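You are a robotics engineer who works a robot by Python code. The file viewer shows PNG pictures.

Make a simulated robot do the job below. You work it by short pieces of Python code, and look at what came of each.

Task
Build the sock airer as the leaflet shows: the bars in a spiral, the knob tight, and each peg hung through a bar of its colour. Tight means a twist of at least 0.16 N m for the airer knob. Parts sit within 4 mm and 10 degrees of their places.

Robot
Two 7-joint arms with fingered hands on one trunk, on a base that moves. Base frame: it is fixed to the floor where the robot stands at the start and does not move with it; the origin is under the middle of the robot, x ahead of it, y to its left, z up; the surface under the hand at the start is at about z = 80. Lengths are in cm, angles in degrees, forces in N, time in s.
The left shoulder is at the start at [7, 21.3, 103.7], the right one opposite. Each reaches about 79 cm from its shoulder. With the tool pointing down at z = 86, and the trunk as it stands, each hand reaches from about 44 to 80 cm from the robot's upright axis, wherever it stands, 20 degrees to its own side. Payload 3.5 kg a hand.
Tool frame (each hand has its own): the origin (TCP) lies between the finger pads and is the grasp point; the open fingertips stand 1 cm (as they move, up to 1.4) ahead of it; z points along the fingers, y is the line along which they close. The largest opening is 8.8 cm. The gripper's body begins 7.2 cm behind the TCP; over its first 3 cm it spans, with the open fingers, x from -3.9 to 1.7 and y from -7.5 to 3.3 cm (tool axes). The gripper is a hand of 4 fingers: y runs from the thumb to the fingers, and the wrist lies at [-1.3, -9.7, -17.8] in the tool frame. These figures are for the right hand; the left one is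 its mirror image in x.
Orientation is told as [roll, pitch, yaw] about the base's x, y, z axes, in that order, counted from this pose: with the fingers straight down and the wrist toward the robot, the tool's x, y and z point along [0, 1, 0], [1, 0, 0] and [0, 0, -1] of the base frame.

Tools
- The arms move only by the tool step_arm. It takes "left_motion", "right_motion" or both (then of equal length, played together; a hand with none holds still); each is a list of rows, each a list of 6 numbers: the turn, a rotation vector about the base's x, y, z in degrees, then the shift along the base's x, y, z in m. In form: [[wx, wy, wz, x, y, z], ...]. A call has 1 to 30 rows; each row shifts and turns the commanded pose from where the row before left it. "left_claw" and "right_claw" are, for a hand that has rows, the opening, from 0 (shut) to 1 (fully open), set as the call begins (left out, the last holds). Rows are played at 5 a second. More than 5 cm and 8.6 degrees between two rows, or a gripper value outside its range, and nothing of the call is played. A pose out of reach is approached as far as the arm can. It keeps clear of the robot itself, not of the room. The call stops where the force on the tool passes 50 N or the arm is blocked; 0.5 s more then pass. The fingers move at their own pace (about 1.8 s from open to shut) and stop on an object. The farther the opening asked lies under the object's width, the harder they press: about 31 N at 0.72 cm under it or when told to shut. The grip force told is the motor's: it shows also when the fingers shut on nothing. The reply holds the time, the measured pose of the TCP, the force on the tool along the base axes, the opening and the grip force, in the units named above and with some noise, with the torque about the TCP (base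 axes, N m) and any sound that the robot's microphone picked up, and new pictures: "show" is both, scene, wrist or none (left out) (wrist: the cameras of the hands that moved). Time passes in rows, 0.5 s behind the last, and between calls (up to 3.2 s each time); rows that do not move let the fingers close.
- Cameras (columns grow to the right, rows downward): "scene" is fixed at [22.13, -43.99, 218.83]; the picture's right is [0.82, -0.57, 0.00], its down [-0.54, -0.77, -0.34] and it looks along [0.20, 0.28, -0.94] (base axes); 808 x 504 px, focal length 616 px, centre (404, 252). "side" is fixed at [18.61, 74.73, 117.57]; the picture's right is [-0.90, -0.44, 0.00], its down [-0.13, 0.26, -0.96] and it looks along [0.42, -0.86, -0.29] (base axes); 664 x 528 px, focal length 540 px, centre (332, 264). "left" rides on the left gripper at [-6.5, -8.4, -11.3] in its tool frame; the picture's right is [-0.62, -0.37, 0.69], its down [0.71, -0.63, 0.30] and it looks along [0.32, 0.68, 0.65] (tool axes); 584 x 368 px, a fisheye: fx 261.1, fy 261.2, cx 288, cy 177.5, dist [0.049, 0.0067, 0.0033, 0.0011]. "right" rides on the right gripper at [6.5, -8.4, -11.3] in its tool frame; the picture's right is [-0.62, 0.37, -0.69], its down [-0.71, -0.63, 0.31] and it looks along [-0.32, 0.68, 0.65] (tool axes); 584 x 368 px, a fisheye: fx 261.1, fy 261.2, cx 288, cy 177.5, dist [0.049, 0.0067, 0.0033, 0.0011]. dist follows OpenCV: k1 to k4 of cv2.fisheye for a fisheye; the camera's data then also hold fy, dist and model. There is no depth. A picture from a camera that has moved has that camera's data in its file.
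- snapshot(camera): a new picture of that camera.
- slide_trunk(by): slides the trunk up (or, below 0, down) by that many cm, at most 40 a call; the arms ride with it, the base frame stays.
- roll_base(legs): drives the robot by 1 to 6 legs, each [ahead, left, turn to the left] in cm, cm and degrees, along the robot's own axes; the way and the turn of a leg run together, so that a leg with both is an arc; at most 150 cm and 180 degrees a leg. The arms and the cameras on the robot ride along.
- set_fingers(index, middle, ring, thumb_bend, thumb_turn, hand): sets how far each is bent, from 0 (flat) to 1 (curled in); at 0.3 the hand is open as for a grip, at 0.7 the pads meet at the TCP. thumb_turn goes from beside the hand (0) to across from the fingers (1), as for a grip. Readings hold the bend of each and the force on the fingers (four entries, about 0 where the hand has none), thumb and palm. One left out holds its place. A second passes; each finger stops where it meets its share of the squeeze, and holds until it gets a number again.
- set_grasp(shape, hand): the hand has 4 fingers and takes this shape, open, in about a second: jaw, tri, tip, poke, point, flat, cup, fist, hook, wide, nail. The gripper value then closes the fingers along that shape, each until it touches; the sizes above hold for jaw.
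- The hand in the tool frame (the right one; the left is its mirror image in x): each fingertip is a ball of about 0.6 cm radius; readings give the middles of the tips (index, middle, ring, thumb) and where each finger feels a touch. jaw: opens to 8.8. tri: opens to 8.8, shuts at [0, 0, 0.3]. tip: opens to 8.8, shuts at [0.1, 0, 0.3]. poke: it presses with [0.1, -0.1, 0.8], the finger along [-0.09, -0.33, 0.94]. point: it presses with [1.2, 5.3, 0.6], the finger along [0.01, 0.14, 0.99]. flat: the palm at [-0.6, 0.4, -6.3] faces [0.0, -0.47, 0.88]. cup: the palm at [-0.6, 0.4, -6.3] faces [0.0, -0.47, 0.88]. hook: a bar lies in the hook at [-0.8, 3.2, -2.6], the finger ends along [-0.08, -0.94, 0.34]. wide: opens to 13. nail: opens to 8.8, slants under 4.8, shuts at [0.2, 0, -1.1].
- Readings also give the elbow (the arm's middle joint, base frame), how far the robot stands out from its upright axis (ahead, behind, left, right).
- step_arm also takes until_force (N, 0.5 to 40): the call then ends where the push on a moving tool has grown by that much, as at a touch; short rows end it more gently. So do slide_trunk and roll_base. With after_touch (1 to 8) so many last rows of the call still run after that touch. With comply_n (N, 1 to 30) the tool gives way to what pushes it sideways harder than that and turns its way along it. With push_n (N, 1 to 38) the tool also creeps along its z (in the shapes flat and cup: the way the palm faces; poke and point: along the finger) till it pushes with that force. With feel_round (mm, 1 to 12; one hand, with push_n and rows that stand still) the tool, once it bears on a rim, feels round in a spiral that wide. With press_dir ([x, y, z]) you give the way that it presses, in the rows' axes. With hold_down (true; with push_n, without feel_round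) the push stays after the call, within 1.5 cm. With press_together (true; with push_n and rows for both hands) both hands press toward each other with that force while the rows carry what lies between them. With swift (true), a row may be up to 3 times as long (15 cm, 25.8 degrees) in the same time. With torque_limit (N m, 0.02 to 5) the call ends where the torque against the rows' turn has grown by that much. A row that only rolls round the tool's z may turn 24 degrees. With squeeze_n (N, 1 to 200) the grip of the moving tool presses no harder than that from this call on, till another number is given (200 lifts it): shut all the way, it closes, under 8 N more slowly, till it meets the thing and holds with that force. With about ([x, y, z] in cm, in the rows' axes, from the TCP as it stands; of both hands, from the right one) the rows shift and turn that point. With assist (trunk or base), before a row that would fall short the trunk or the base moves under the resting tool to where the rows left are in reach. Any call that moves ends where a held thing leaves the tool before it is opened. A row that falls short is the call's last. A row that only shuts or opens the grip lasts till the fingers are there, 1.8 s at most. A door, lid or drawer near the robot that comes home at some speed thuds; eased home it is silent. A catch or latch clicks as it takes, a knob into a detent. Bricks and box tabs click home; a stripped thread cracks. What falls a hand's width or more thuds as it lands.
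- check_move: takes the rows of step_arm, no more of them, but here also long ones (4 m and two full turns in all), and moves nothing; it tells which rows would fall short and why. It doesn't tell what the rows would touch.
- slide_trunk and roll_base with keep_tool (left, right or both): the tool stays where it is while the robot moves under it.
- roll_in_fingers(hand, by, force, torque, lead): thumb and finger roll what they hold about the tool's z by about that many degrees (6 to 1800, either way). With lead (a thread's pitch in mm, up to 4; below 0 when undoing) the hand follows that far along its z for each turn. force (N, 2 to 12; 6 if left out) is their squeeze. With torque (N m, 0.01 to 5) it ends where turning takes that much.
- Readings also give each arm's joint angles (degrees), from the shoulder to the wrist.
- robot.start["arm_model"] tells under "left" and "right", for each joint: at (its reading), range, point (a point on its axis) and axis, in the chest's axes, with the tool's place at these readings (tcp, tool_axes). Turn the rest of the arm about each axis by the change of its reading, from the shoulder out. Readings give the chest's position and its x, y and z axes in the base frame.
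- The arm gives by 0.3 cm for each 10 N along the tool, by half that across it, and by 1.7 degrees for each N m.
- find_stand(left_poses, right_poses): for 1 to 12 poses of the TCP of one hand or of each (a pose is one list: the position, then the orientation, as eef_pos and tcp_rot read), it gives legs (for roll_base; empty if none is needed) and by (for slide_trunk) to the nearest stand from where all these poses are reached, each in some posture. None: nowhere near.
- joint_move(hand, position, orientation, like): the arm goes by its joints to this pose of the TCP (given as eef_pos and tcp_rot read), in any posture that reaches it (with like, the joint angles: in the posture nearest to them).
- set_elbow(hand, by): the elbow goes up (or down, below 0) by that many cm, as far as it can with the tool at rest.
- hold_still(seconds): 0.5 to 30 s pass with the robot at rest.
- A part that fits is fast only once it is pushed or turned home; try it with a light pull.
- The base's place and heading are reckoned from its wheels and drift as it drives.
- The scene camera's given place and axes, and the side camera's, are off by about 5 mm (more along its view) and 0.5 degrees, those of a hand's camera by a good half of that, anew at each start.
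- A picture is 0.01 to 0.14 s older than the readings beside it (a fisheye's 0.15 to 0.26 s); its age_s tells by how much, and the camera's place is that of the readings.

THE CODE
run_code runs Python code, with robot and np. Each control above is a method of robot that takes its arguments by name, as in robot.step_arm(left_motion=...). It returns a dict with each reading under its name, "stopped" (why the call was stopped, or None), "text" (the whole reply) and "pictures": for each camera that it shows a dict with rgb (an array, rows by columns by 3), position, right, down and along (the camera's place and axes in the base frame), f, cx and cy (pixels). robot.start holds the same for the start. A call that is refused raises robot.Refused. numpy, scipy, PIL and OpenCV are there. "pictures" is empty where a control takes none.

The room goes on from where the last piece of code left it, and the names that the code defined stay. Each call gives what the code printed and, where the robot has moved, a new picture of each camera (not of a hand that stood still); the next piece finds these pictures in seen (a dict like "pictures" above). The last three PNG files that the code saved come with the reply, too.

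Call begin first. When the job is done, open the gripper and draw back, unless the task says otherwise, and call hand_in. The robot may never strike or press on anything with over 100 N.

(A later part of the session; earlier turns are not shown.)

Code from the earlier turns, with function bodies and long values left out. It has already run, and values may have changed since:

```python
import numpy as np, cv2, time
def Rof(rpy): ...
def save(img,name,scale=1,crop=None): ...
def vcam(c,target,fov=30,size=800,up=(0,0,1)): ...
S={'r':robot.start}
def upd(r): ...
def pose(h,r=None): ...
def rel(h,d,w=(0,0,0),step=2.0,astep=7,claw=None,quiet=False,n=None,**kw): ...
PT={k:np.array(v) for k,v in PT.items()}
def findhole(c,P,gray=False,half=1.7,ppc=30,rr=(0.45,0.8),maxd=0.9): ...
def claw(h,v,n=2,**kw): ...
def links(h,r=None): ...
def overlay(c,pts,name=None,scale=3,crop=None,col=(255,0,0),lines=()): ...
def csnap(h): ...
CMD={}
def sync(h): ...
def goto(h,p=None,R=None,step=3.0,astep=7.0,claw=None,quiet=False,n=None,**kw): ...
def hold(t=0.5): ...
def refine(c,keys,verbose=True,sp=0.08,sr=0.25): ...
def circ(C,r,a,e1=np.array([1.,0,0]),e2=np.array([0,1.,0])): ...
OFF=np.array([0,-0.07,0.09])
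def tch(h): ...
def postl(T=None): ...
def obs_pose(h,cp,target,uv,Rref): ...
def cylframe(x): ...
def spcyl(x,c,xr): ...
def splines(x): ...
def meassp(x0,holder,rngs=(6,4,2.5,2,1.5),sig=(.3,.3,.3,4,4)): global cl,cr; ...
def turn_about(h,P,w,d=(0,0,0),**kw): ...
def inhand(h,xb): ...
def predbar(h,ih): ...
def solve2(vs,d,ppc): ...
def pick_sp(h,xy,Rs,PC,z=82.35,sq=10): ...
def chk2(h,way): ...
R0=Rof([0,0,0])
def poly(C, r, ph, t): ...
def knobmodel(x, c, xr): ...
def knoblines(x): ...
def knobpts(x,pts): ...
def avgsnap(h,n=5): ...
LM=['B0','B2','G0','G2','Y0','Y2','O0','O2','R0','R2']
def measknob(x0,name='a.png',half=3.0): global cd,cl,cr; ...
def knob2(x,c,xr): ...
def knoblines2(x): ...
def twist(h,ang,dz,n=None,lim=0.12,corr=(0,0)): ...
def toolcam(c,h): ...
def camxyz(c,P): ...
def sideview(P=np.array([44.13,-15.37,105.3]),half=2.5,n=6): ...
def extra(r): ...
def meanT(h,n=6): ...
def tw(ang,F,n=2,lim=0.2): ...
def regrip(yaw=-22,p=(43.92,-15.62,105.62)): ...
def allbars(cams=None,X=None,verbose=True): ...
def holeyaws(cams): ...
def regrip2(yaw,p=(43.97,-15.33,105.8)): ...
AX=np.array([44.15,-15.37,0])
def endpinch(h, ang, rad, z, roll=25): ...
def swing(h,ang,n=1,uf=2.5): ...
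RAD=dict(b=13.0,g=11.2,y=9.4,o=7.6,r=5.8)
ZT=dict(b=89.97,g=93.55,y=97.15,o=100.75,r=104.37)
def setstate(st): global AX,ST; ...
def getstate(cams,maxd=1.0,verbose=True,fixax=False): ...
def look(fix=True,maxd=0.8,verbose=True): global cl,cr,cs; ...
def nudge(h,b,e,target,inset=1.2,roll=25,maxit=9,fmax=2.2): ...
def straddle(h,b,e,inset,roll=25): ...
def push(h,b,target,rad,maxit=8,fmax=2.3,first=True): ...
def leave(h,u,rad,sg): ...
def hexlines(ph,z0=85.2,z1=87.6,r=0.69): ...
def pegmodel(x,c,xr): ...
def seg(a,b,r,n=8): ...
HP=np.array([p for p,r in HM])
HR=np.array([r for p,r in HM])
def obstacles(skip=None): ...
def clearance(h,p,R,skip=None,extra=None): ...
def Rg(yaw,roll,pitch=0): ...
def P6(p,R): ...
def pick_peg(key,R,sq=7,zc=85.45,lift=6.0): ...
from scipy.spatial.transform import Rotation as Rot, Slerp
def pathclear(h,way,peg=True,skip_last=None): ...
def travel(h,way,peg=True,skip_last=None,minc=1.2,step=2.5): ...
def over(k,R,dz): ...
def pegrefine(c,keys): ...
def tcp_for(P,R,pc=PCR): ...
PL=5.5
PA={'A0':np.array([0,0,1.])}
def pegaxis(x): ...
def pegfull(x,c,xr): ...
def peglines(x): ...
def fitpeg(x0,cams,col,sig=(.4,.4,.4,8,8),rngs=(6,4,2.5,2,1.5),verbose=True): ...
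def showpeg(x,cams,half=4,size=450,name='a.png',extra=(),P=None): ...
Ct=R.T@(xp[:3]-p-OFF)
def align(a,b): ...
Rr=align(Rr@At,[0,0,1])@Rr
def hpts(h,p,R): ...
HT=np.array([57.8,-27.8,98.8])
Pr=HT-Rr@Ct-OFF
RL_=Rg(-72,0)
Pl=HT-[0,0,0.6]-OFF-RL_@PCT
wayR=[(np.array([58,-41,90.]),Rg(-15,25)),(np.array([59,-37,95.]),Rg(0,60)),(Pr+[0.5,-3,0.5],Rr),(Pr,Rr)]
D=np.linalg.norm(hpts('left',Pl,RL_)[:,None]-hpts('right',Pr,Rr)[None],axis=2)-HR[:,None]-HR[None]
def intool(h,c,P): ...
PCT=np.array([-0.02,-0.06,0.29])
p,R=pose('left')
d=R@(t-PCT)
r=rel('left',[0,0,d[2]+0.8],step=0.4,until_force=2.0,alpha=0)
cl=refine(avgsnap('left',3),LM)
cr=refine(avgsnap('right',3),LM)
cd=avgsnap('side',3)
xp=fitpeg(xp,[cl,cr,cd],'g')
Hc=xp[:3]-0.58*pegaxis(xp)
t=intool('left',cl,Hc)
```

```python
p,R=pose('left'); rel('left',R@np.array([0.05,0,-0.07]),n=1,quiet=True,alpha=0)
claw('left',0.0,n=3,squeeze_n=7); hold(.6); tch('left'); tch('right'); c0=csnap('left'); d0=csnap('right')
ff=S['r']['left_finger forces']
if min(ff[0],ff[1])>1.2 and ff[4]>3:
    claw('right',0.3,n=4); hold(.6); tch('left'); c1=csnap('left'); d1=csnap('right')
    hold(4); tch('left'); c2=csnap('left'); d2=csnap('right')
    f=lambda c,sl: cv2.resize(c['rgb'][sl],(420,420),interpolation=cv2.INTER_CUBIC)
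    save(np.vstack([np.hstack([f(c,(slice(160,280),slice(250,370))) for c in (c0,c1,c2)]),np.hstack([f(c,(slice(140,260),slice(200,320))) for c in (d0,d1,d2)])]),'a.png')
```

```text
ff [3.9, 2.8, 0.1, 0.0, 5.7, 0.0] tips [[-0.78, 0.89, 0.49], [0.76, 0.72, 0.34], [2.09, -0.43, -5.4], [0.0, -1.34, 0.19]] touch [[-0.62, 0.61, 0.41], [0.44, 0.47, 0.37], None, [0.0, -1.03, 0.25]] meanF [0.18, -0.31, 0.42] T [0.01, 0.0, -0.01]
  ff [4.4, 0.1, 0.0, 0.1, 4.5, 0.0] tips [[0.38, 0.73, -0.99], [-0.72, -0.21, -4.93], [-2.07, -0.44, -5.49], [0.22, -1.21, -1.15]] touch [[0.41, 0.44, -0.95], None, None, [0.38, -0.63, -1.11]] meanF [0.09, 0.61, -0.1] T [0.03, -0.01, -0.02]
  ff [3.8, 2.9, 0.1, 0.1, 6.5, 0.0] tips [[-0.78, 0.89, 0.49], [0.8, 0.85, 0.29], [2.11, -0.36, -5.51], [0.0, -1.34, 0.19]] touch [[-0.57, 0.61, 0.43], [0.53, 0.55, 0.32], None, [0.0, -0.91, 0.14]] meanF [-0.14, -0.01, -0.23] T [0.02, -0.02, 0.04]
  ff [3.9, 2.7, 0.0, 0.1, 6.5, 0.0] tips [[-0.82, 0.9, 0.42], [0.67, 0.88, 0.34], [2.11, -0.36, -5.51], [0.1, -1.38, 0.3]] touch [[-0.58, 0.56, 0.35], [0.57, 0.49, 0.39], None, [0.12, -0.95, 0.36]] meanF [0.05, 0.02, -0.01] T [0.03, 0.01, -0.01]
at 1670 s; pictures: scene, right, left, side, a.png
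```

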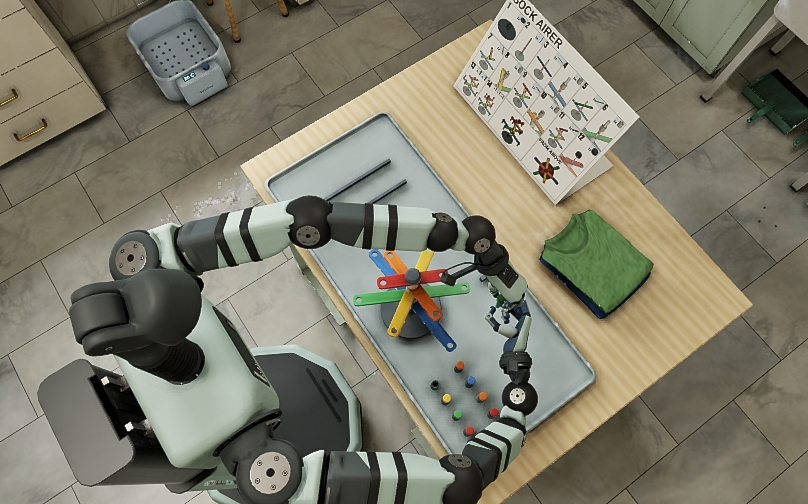

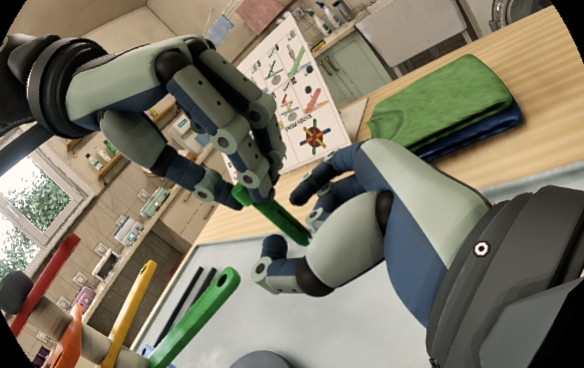

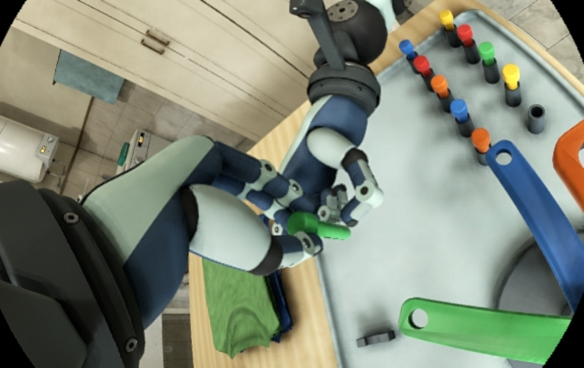

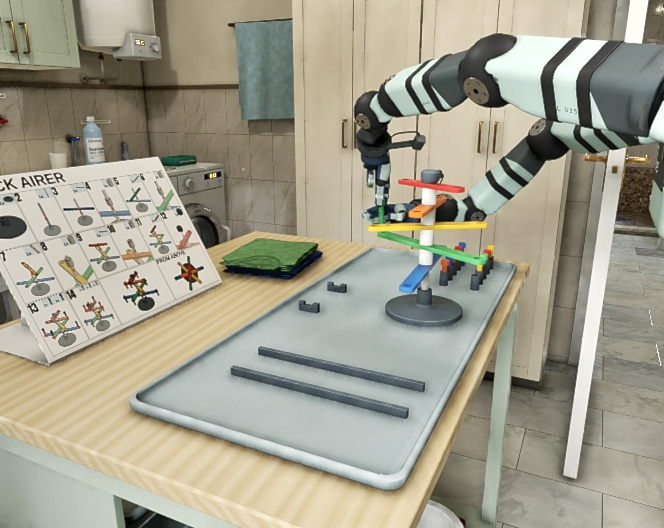

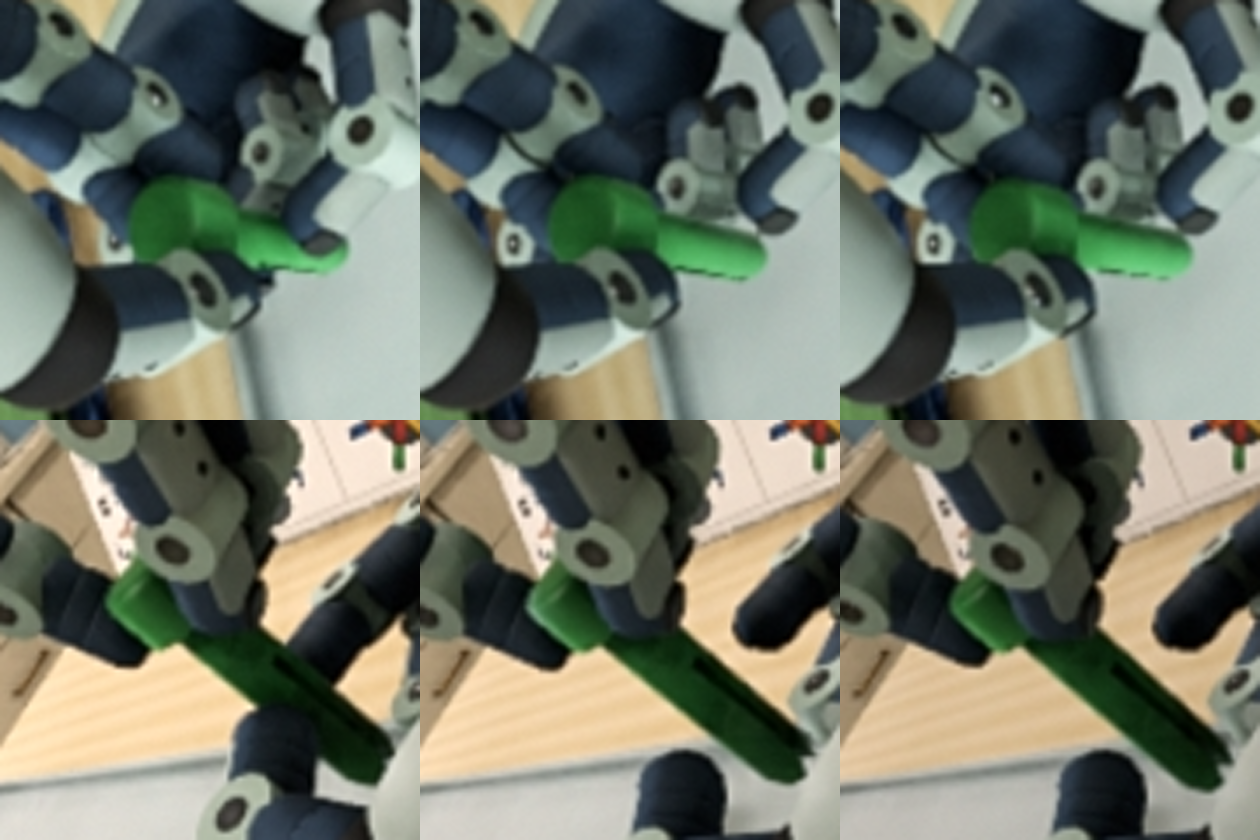

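```python
rel('right',[0.3,-4.5,0],step=1.0,quiet=True)
RG0=Rg(-107,0)
def overT(k,R,dz): return PT[k]+[0,0,dz]-OFF-R@PCT
travel('left',[(np.array([57.3,-25.5,99.8]),Rg(-85,0)),(overT('G0',RG0,5.9),RG0)],skip_last='g',minc=0.6,step=1.2); hold(1); tch('left'); links('left')
def measpeg(h,k,col,x0=None,show=True,cams=None):
    global cl,cr,cd
    keys=[q for q in LM if q not in DONE]
    cl=refine(avgsnap('left',2),keys,False); cr=refine(avgsnap('right',2),keys,False); cd=avgsnap('side',2)
    p,R=pose(h)
    if x0 is None: x0=np.r_[p+OFF+R@PCT+[0,0,0.58],0,0]
    x=fitpeg(x0,cams or [cl,cr],col)
    for nm,c in (('L',cl),('R',cr)):
        f=findhole(c,PT[k]); print('  hole',nm,None if f is None else (f[2]-PT[k]).round(2),end='')
    A=pegaxis(x); tip=x[:3]-PL*A; print('\n  tip-hole',(tip-PT[k]).round(2),'tilt',np.degrees(A[:2]).round(1))
    if show:
        P=PT[k]+[0,0,min(1.8,max(tip[2]-PT[k][2]+1.3,0.8))]; vv=[vcam(c,P,np.degrees(2*3.0/np.linalg.norm(c['position']-P)),480) for c in (cl,cr,cd)]
        save(np.hstack([np.vstack([v['rgb'],overlay(v,[],None,1,lines=peglines(x)+[circ(PT[k],0.59,np.linspace(0,6.3,25))])]) for v in vv]),'a.png')
    return x
DONE=[]
xp=measpeg('left','G0','g')
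```

```text
clear [2.9, 2.4] every row is in reach
  ff [4.7, 2.5, 0.1, 0.0, 6.6, 0.0] tips [[-0.82, 0.9, 0.42], [0.67, 0.88, 0.34], [2.11, -0.36, -5.51], [-0.01, -1.4, 0.16]] touch [[-0.67, 0.55, 0.38], [0.3, 0.46, 0.46], None, [-0.01, -0.94, 0.2]] meanF [-0.22, -0.02, -0.17] T [0.02, 0.02, 0.01]
left q [107.8, -9.7, 39.4, 40.0, -6.9, -67.7, -79.1] elbow [ 33.4   3.4 122.6] j5 [ 52.7  -7.3 119. ] j6 [ 58.2 -11.8 117.6] j7 [ 57.3 -15.  113.2] tcp [ 54.2 -20.7  99.8]
peg top [ 54.5  -21.01  99.87] axis [ 0.055 -0.043  0.998] tip [ 54.2  -20.77  94.39] [(30, 0.12), (17, 0.28)]
  hole L None  hole R None
  tip-hole [-0.17  0.04  0.84] tilt [ 3.1 -2.5]
at 1675 s; pictures: scene, right, left, side, a.png
```

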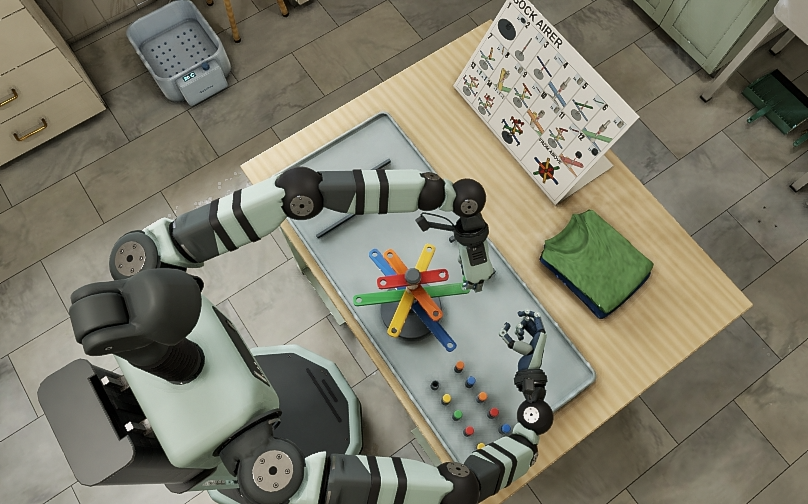

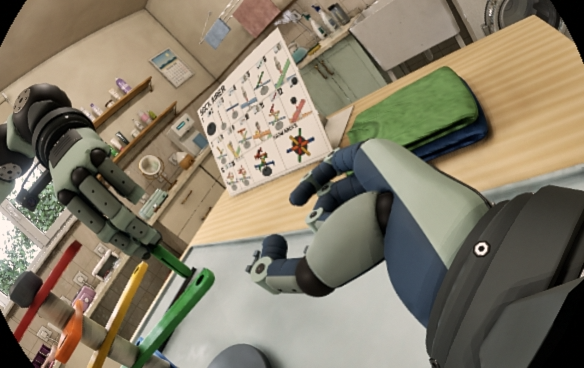

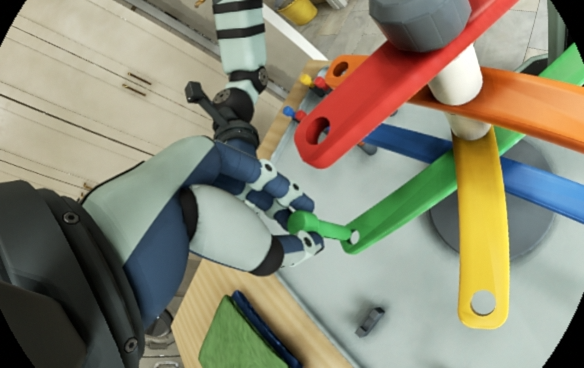

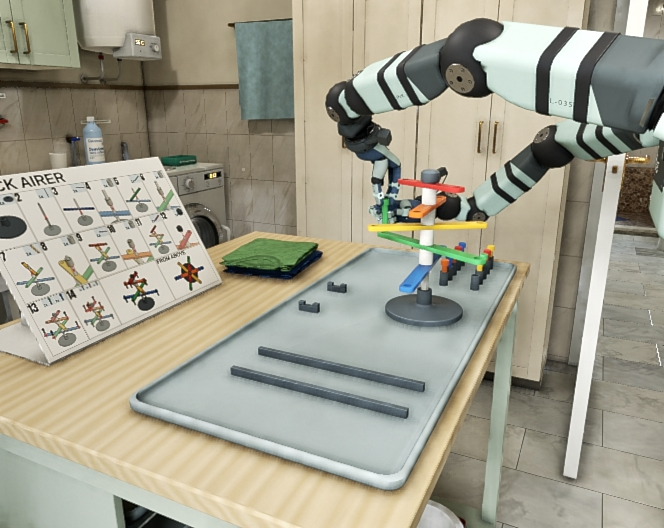

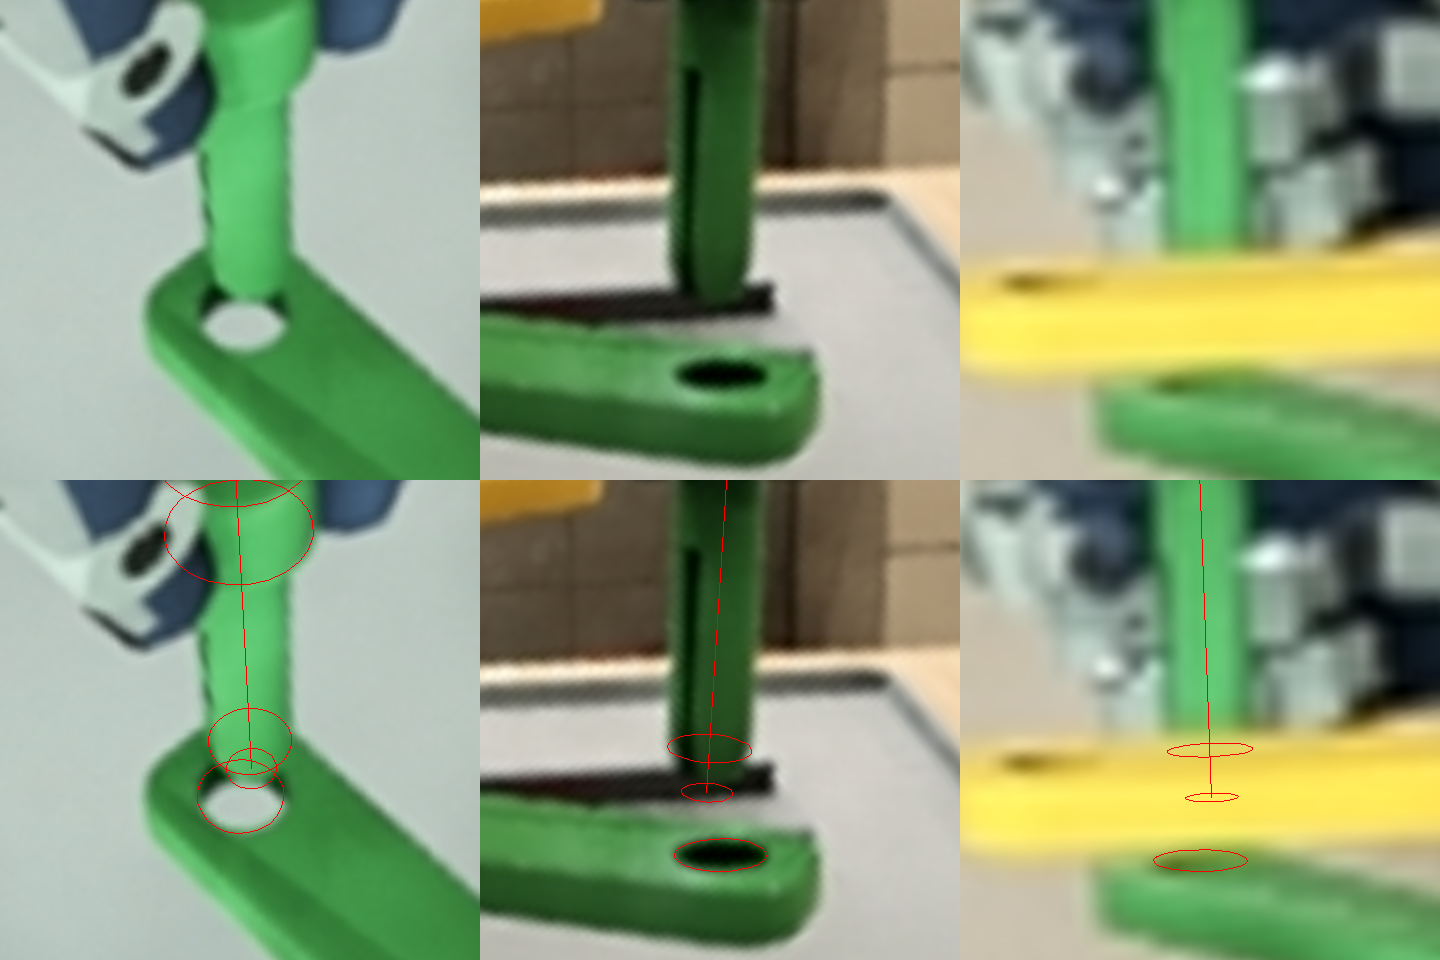

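```python
PL=5.4
A=pegaxis(xp)
rel('left',[0.14+0.03,-0.06-0.03,-0.4],n=2,quiet=True,alpha=0)
r=rel('left',-2.0*A,step=0.2,until_force=2.0,alpha=0); hold(.8); tch('left')
xp=measpeg('left','G0','g',x0=np.r_[xp[:3]+[0.17,-0.09,-0.4]-2*A,xp[3:]])
```

```text
left pos [54.38, -20.78, 97.29] rot [0.0, -0.1, -107.1] F [-0.2, -0.3, -0.9] T [0.01, -0.06, -0.04] gap 0.72 gf 7.3 stop: None
  ff [3.7, 1.9, 0.0, 0.0, 5.2, 0.0] tips [[-0.69, 0.68, 0.34], [0.81, 0.46, 0.24], [2.11, -0.36, -5.51], [0.01, -1.14, 0.16]] touch [[-0.65, 0.43, 0.31], [0.65, 0.29, 0.18], None, [-0.08, -1.02, 0.22]] meanF [-0.18, -0.04, 0.12] T [-0.02, 0.0, -0.02]
no landmarks
peg top [ 54.42 -20.62  97.85] axis [0.031 0.011 0.999] tip [ 54.26 -20.67  92.45] [(28, 0.31), (16, 0.31)]
  hole L None  hole R None
  tip-hole [-0.11  0.14 -1.1 ] tilt [1.8 0.6]
at 1679 s; pictures: scene, left, side, a.png
```

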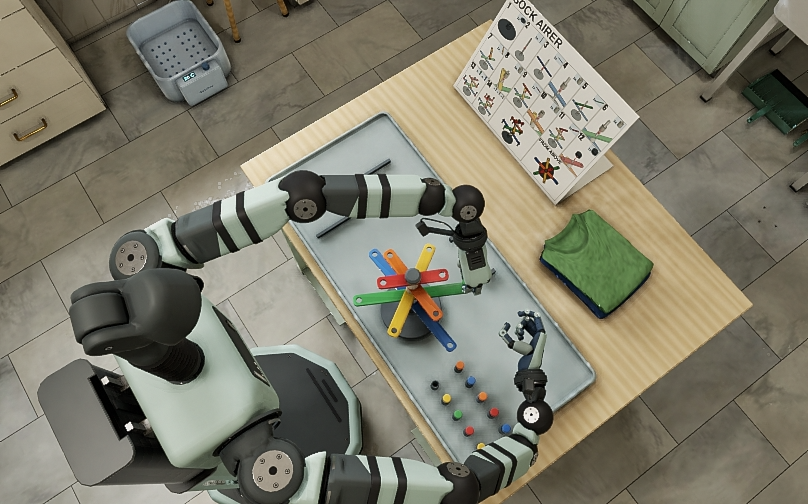

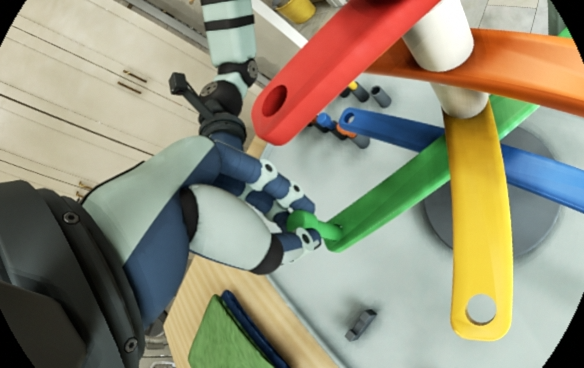

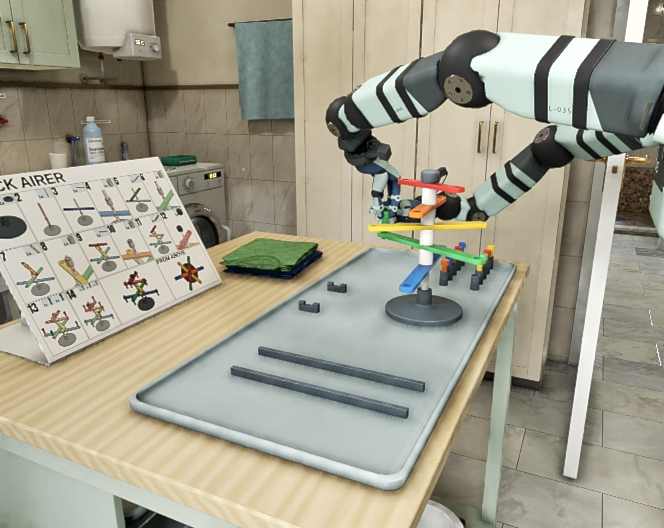

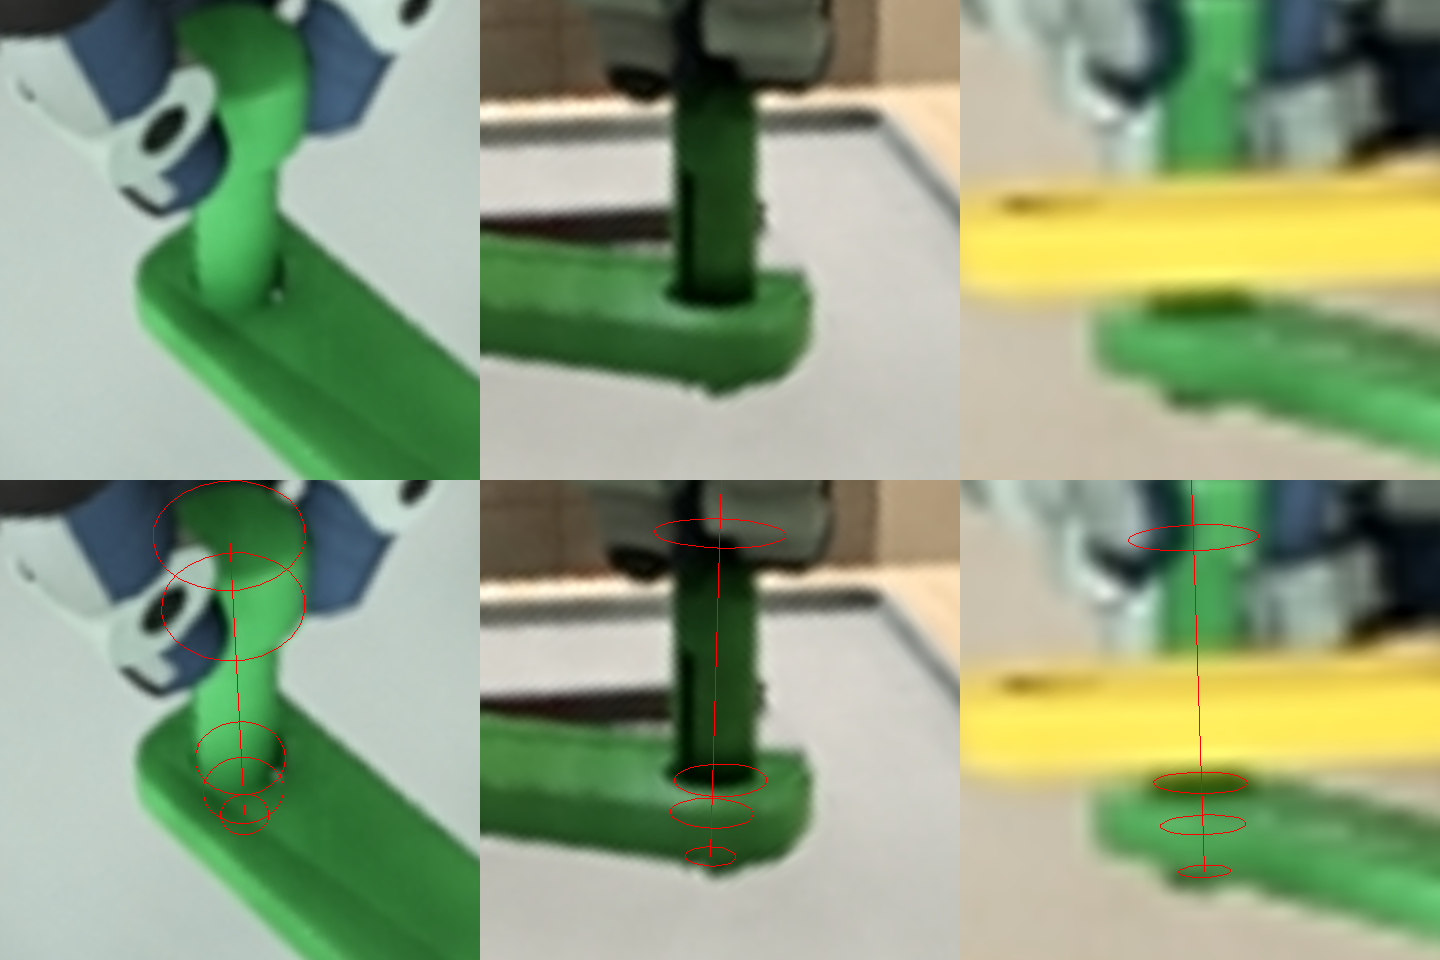

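```python
import inspect
r=rel('left',[0,0,-2.4],step=0.2,until_force=2)
print(r['stopped']); tch('left'); print(pose('left'))
```

```text
left pos [54.47, -20.76, 94.85] rot [0.0, -0.1, -107.1] F [0.3, -0.8, -1.2] T [0.01, 0.03, -0.01] gap 0.6 gf 7.2 stop: None
None
  ff [4.4, 1.7, 0.1, 0.0, 5.5, 0.0] tips [[-0.68, 0.62, 0.28], [0.83, 0.56, 0.25], [2.11, -0.36, -5.51], [-0.1, -1.12, 0.21]] touch [[-0.69, 0.58, 0.32], [0.59, 0.29, 0.32], None, [-0.07, -1.03, 0.19]] meanF None T [0.01, 0.03, -0.01]
(array([ 54.47, -20.76,  94.85]), array([[ 0.956, -0.294, -0.001],
       [-0.294, -0.956, -0.002],
       [-0.   ,  0.002, -1.   ]]))
at 1682 s; pictures: scene, left, side
```

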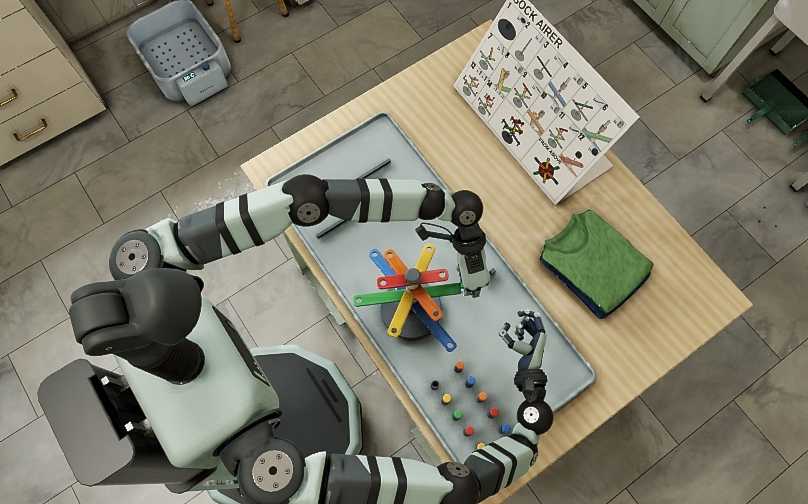

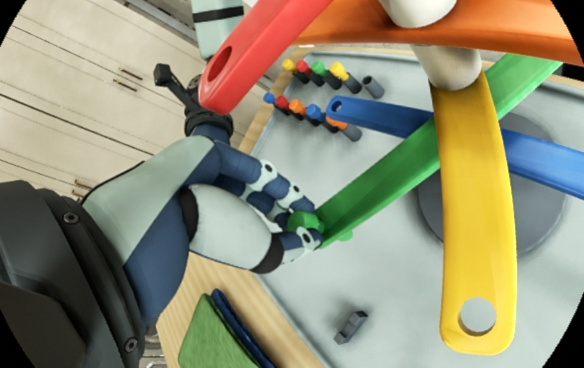

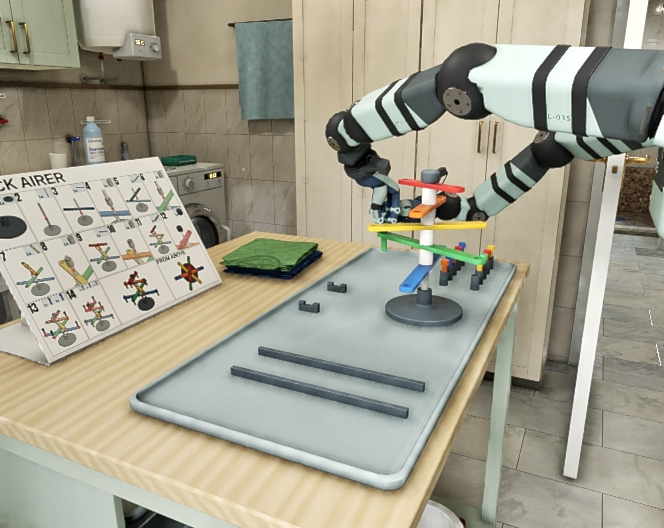

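```python
r=claw('left',0.3,3); tch('left')
r=rel('left',[0,0,4],step=1.0,until_force=3)
hold(1)
c=csnap('right'); 
from PIL import Image
Image.fromarray(c['rgb']).resize((1168,736),Image.LANCZOS).save('a.png')
```

```text
ff [0.0, 0.1, 0.0, 0.1, 0.0, 0.1] tips [[-0.77, 1.85, 0.36], [0.77, 1.9, 0.33], [2.09, -0.6, -4.73], [0.04, -2.0, 0.22]] touch None meanF [0.04, 0.07, 0.05] T [0.02, -0.02, -0.03]
left pos [54.51, -20.81, 98.85] rot [-0.1, 0.0, -107.1] F [-0.5, 0.1, -0.3] T [0.0, 0.02, 0.0] gap 2.68 gf 0.0 stop: None
at 1687 s; pictures: scene, left, side, a.png
```

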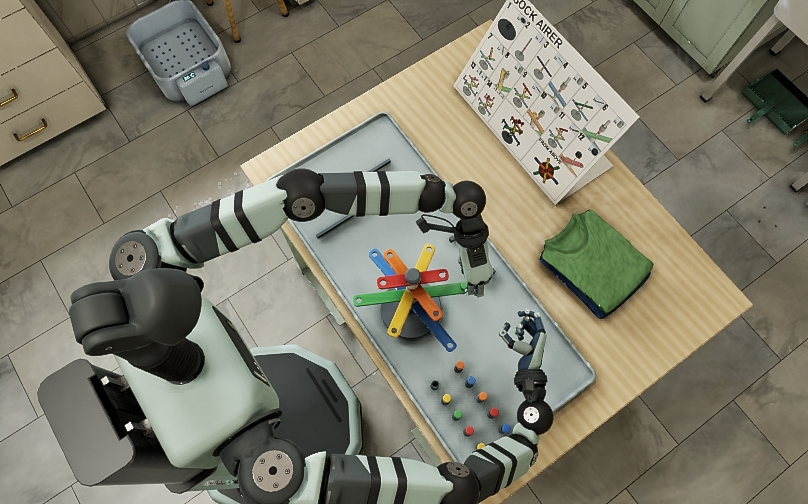

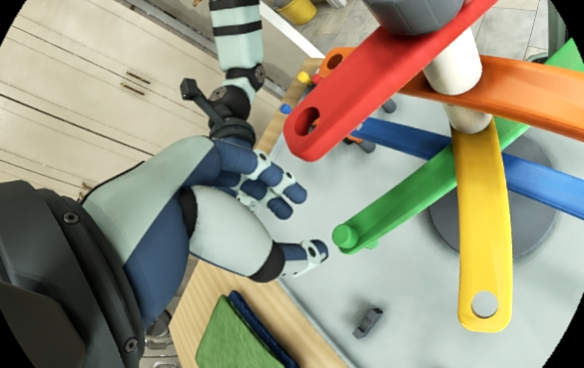

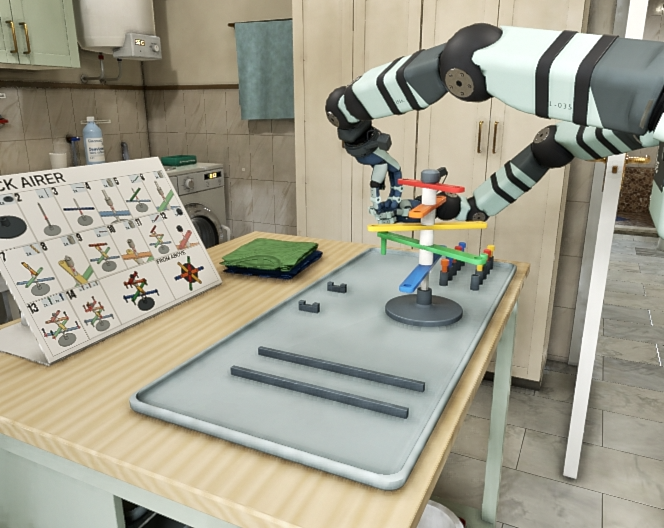

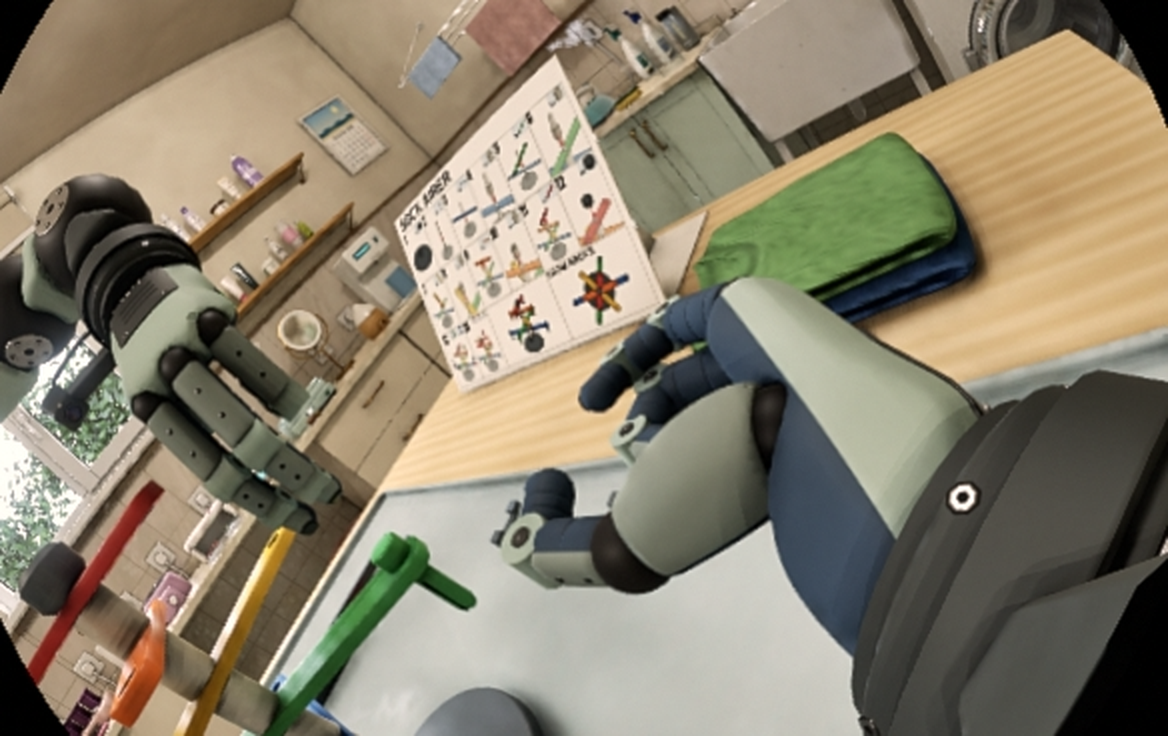

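```python
DONE.append('G0')
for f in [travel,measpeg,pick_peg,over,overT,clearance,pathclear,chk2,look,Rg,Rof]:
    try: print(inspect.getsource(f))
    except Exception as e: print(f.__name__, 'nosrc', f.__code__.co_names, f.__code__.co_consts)
```

```text
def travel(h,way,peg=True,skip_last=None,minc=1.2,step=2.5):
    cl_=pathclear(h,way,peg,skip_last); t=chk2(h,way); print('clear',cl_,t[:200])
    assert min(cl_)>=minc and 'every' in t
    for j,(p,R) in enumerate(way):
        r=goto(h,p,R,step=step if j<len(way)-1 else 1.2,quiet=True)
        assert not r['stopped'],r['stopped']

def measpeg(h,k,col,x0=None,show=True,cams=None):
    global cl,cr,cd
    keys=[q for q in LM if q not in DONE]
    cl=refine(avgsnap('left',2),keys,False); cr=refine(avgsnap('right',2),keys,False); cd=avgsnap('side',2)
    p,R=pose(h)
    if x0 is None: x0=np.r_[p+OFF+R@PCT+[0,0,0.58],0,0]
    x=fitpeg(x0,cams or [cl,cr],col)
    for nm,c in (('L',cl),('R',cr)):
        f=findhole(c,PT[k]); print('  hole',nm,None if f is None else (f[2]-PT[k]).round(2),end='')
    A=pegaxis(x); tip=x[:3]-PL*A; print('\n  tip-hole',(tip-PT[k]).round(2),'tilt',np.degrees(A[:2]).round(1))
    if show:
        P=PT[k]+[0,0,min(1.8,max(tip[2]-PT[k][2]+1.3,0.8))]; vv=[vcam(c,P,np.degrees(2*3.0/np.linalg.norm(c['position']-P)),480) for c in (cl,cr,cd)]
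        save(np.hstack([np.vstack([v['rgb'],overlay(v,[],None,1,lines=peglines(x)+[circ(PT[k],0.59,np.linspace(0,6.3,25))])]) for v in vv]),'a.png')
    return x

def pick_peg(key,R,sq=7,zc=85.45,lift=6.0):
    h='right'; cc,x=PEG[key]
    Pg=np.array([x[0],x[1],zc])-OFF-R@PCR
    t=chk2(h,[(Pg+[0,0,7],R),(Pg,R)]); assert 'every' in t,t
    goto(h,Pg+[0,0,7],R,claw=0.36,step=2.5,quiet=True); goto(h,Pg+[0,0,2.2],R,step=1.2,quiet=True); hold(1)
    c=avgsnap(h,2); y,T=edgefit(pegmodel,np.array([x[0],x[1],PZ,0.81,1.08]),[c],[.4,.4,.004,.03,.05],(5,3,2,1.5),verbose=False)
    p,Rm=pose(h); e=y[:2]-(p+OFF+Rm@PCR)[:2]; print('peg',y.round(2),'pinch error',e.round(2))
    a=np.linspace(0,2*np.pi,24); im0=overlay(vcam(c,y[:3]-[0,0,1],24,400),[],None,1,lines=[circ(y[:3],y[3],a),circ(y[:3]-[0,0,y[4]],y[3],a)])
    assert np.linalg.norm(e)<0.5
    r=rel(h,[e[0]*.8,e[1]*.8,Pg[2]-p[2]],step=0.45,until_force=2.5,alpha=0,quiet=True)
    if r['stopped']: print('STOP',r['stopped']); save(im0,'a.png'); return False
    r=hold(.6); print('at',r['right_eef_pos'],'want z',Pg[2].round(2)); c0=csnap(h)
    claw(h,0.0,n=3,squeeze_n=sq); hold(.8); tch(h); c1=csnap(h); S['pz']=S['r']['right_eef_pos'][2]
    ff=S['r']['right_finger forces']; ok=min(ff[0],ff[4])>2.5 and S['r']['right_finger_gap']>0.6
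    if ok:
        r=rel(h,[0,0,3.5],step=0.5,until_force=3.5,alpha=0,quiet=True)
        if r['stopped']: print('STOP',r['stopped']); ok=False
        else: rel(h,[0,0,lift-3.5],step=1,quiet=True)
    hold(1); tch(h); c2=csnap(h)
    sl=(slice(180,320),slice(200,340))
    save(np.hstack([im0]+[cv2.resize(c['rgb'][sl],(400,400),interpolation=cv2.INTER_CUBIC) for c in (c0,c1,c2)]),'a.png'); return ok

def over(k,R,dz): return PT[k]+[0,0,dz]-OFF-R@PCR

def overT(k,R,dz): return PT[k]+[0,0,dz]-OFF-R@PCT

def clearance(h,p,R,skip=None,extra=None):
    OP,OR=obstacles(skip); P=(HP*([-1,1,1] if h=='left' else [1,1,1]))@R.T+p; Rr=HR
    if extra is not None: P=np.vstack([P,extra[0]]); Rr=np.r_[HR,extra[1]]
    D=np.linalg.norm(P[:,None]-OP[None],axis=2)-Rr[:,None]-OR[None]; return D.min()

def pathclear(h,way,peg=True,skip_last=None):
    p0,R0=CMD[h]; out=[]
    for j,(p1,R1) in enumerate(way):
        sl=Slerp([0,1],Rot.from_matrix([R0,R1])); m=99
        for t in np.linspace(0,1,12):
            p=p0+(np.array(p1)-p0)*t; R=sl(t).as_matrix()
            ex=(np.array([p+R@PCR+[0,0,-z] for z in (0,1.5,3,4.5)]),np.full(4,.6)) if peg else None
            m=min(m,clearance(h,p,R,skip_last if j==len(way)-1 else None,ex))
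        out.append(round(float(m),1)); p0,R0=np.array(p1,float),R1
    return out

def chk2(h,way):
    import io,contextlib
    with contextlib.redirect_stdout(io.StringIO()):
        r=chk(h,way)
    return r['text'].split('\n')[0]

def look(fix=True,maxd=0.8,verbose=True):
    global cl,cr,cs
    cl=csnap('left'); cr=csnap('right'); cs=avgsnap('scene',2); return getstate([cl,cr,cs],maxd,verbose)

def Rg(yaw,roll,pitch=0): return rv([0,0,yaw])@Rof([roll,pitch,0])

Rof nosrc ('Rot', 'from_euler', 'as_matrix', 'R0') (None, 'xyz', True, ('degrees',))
at 1687 s; pictures: none, as the robot has not moved
```

```python
HP0,HR0=HP.copy(),HR.copy()
add=np.array([[-0.8,2.2,0.3],[-1.0,2.8,-0.7],[-1.2,3.3,-1.6],[-1.3,3.6,-2.9],[-1.3,4.0,-4.2],[-1.2,3.3,-5.8],[-1.2,2.6,-7.5],[0.8,2.2,0.3],[0.75,2.8,-0.7],[0.7,3.3,-1.6],[0.6,3.7,-2.9]])
HP=np.vstack([HP0,add]); HR=np.r_[HR0,[.8,.8,.95,.95,1.2,1.2,1.2,.8,.8,.95,.95]]
def obstacles(skip=None):
    O=[]
    for b in 'bgyor':
        u=np.array([np.cos(np.radians(ST[b])),np.sin(np.radians(ST[b])),0]); w=np.array([-u[1],u[0],0]); C=AX+[0,0,ZT[b]-0.4]
        if b!=skip:
            for s in np.linspace(-RAD[b]-0.8,RAD[b]+0.8,40):
                for t in (-.8,0,.8): O.append((C+s*u+t*w,0.45))
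        for sg,e in ((1,'0'),(-1,'2')):
            if b.upper()+e in DONE: O+= [(C+sg*RAD[b]*u+[0,0,z],r) for z,r in ((1.0,0.95),(-1,.55),(-2,.55),(-3.5,.55))]
    for z in np.arange(85,105,0.7): O.append((AX+[0,0,z],1.2))
    O.append((AX+[0,0,105.6],1.8))
    return np.array([p for p,r in O]),np.array([r for p,r in O])
PCR=np.array([0,-0.06,0.29])
sync('left') if sync.__code__.co_argcount else sync()
print(CMD['left'][0],CMD['right'][0])
way=[(np.array([56,-20,106.]),Rg(-107,0)),(np.array([58,-12,109.]),Rg(-68,0)),(np.array([52,-2,111.]),Rof([-15,0,-60]))]
print(pathclear('left',way,False),chk2('left',way))
wayr=[(np.array([59,-37,95.]),Rg(0,60)),(np.array([58,-41,94.]),Rg(-5,25)),(np.array([52,-41,95.]),Rg(0,0))]
print(pathclear('right',wayr,False),chk2('right',wayr))
for k in ['G2','B0','B2']:
    for h in ['right','left']:
        res=[]
        for roll in (0,-10,-15,10):
            row=[]
            for yaw in range(-90,91,15):
                R=Rg(yaw,roll); row.append(min(clearance(h,overT(k,R,dz),R,k[0].lower()) for dz in (0.8,2,3.5,5,6.5)))
            print(k,h,roll,np.round(row,1))
```

```text
[ 54.51 -20.81  98.84] [ 58.032 -31.268  95.029]
[2.5, 4.3, 8.2] every row is in reach
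[8.3, 12.7, 9.3] every row is in reach
G2 right 0 [ 1.7  0.9 -0.1 -0.8 -0.9 -1.  -1.  -1.  -0.5 -0.1  0.2 -0.2 -0.9]
G2 right -10 [ 0.3 -0.1 -0.8 -1.1 -1.  -0.8 -0.6 -0.5  0.3  1.   1.4  1.5  0.9]
G2 right -15 [-0.4 -0.6 -1.1 -1.1 -0.8 -0.7 -0.5 -0.   0.8  1.5  1.9  1.9  1.8]
G2 right 10 [ 2.4  1.4  0.5 -0.4 -0.8 -1.3 -1.3 -1.4 -1.5 -1.6 -1.3 -1.9 -2.6]
G2 left 0 [-0.5 -0.9 -1.  -1.  -0.9 -0.9 -0.1  0.8  1.6  2.   2.4  1.8  0.8]
G2 left -10 [-1.6 -1.4 -1.3 -1.4 -0.9 -0.4  0.5  1.4  2.3  3.2  3.9  3.   2. ]
G2 left -15 [-2.  -1.5 -1.5 -1.1 -1.  -0.1  0.7  1.6  2.6  3.3  4.1  3.4  2.4]
G2 left 10 [ 0.3 -0.4 -0.7 -0.7 -0.9 -1.  -0.8 -0.2  0.2  0.5  0.7 -0.  -0.7]
B0 right 0 [-0.8 -1.  -0.9 -1.  -0.8 -0.1  0.2  0.  -0.6 -1.3 -1.8 -1.7 -2.1]
B0 right -10 [-0.9 -0.7 -0.6 -0.5  0.   0.9  1.4  1.5  1.2  0.4 -0.4 -1.2 -1.5]
B0 right -15 [-1.  -0.6 -0.4 -0.2  0.5  1.4  1.9  2.   2.1  1.3  0.5 -0.5 -1.3]
B0 right 10 [-0.8 -0.9 -1.2 -1.3 -1.5 -1.6 -1.3 -1.5 -2.3 -2.6 -2.6 -2.2 -2.5]
B0 left 0 [-0.9 -0.7 -0.4  0.5  1.4  2.   2.2 -0.6 -2.4 -2.4 -2.7 -1.8 -2. ]
B0 left -10 [-0.9 -0.6  0.2  1.   2.   2.9  3.6  1.  -1.7 -2.4 -1.9 -1.3 -1.9]
B0 left -15 [-0.9 -0.4  0.4  1.3  2.3  3.1  3.9  2.1 -0.5 -1.9 -1.6 -1.2 -1.6]
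B0 left 10 [-0.7 -0.9 -0.9 -0.4  0.2  0.5  0.8 -1.6 -2.1 -3.2 -2.1 -2.  -2. ]
B2 right 0 [-2.1 -2.4 -2.4 -2.7 -0.3  1.4  2.   2.1  1.7  1.1  0.3 -0.7 -0.9]
B2 right -10 [-1.6 -2.1 -2.  -3.3 -2.1 -0.4  0.3  0.5  0.2 -0.1 -0.7 -1.1 -0.9]
B2 right -15 [-1.4 -1.8 -2.1 -2.5 -2.5 -1.3 -0.6 -0.3 -0.5 -0.7 -1.  -1.2 -1.1]
B2 right 10 [-2.6 -2.4 -2.  -0.6  1.4  2.4  3.3  3.4  2.6  1.7  0.8 -0.1 -0.9]
B2 left 0 [-2.1 -2.1 -1.8 -1.8 -1.3 -0.6  0.  -0.1 -0.4 -1.1 -1.1 -1.  -1. ]
B2 left -10 [-2.  -2.2 -2.3 -2.7 -2.6 -2.3 -1.5 -1.6 -1.7 -1.5 -1.4 -1.2 -1. ]
B2 left -15 [-1.6 -2.  -2.3 -2.9 -3.  -2.9 -2.1 -2.  -1.9 -1.5 -1.6 -1.5 -0.9]
B2 left 10 [-2.1 -1.5 -1.2 -0.4  0.4  1.2  1.3  1.1  0.6 -0.3 -0.8 -0.8 -0.8]
at 1687 s; pictures: scene, side
```

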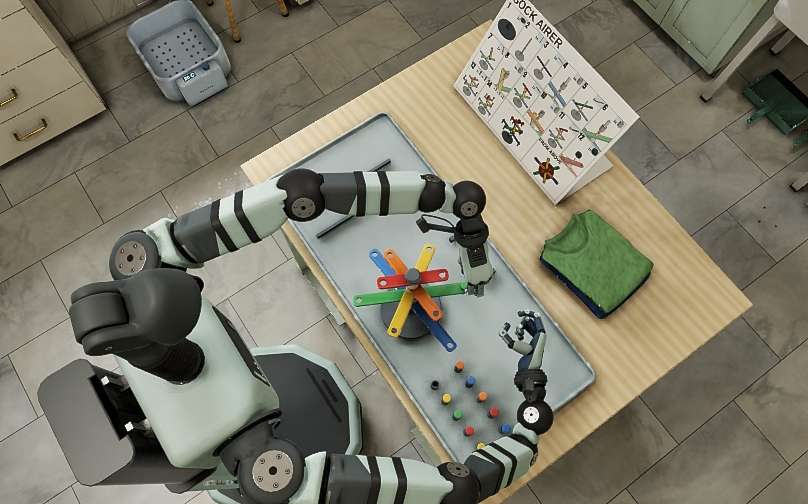

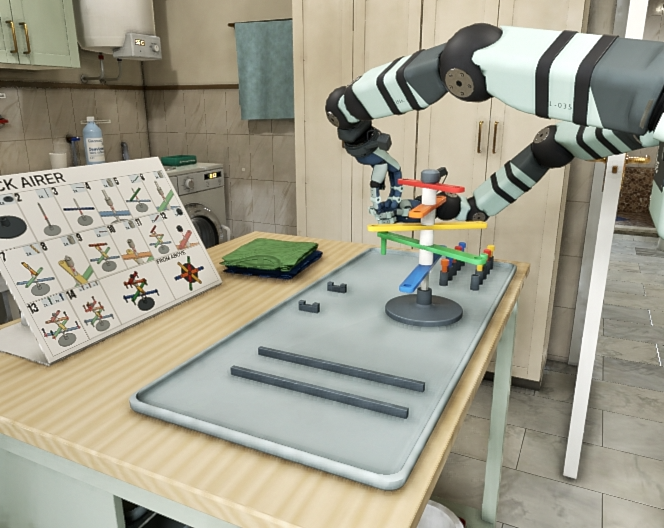

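```python
travel('left',way,peg=False); travel('right',wayr,peg=False)
r=robot.set_grasp(shape='tri',hand='right'); upd(r); claw('right',0.36,2)
hold(1); look()
def P6(p,R): 
    e=Rot.from_matrix(R@R0.T).as_euler('xyz',degrees=True); return [round(float(v),2) for v in list(p)+list(e)]
LP=[P6([38.8,-40.8,85.7],Rg(0,0)),P6([45.3,-36.9,85.7],Rg(0,0)),P6(PT['G2']+[0,0,1],Rg(50,0)),P6(PT['G2']+[0,0,8],Rg(50,0)),P6(PT['B0']+[0,0,1],Rg(-10,0)),P6([34,-25,106],Rg(30,0))]
print(LP)
r=robot.find_stand(left_poses=LP); print(r['text'][:600])
```

```text
clear [2.5, 4.3, 8.2] every row is in reach
clear [8.3, 12.7, 9.3] every row is in reach
{'x': 44.39, 'y0': -15.57, 'b': 93.88, 'g': -27.54, 'y': 32.63, 'o': 92.18, 'r': -26.62} n {'b': 4, 'g': 1, 'y': 2, 'o': 2, 'r': 2} maxres 0.7
[[38.8, -40.8, 85.7, 0.0, 0.0, 0.0], [45.3, -36.9, 85.7, 0.0, 0.0, 0.0], [34.46, -10.39, 94.55, 0.0, 0.0, 50.0], [34.46, -10.39, 101.55, 0.0, 0.0, 50.0], [43.51, -2.6, 90.97, 0.0, 0.0, -10.0], [34.0, -25.0, 106.0, 0.0, 0.0, 30.0]]
legs: [[0.0, -15.0, 0.0]]
by: 0.0
at 1702 s; pictures: scene, right, left, side
```

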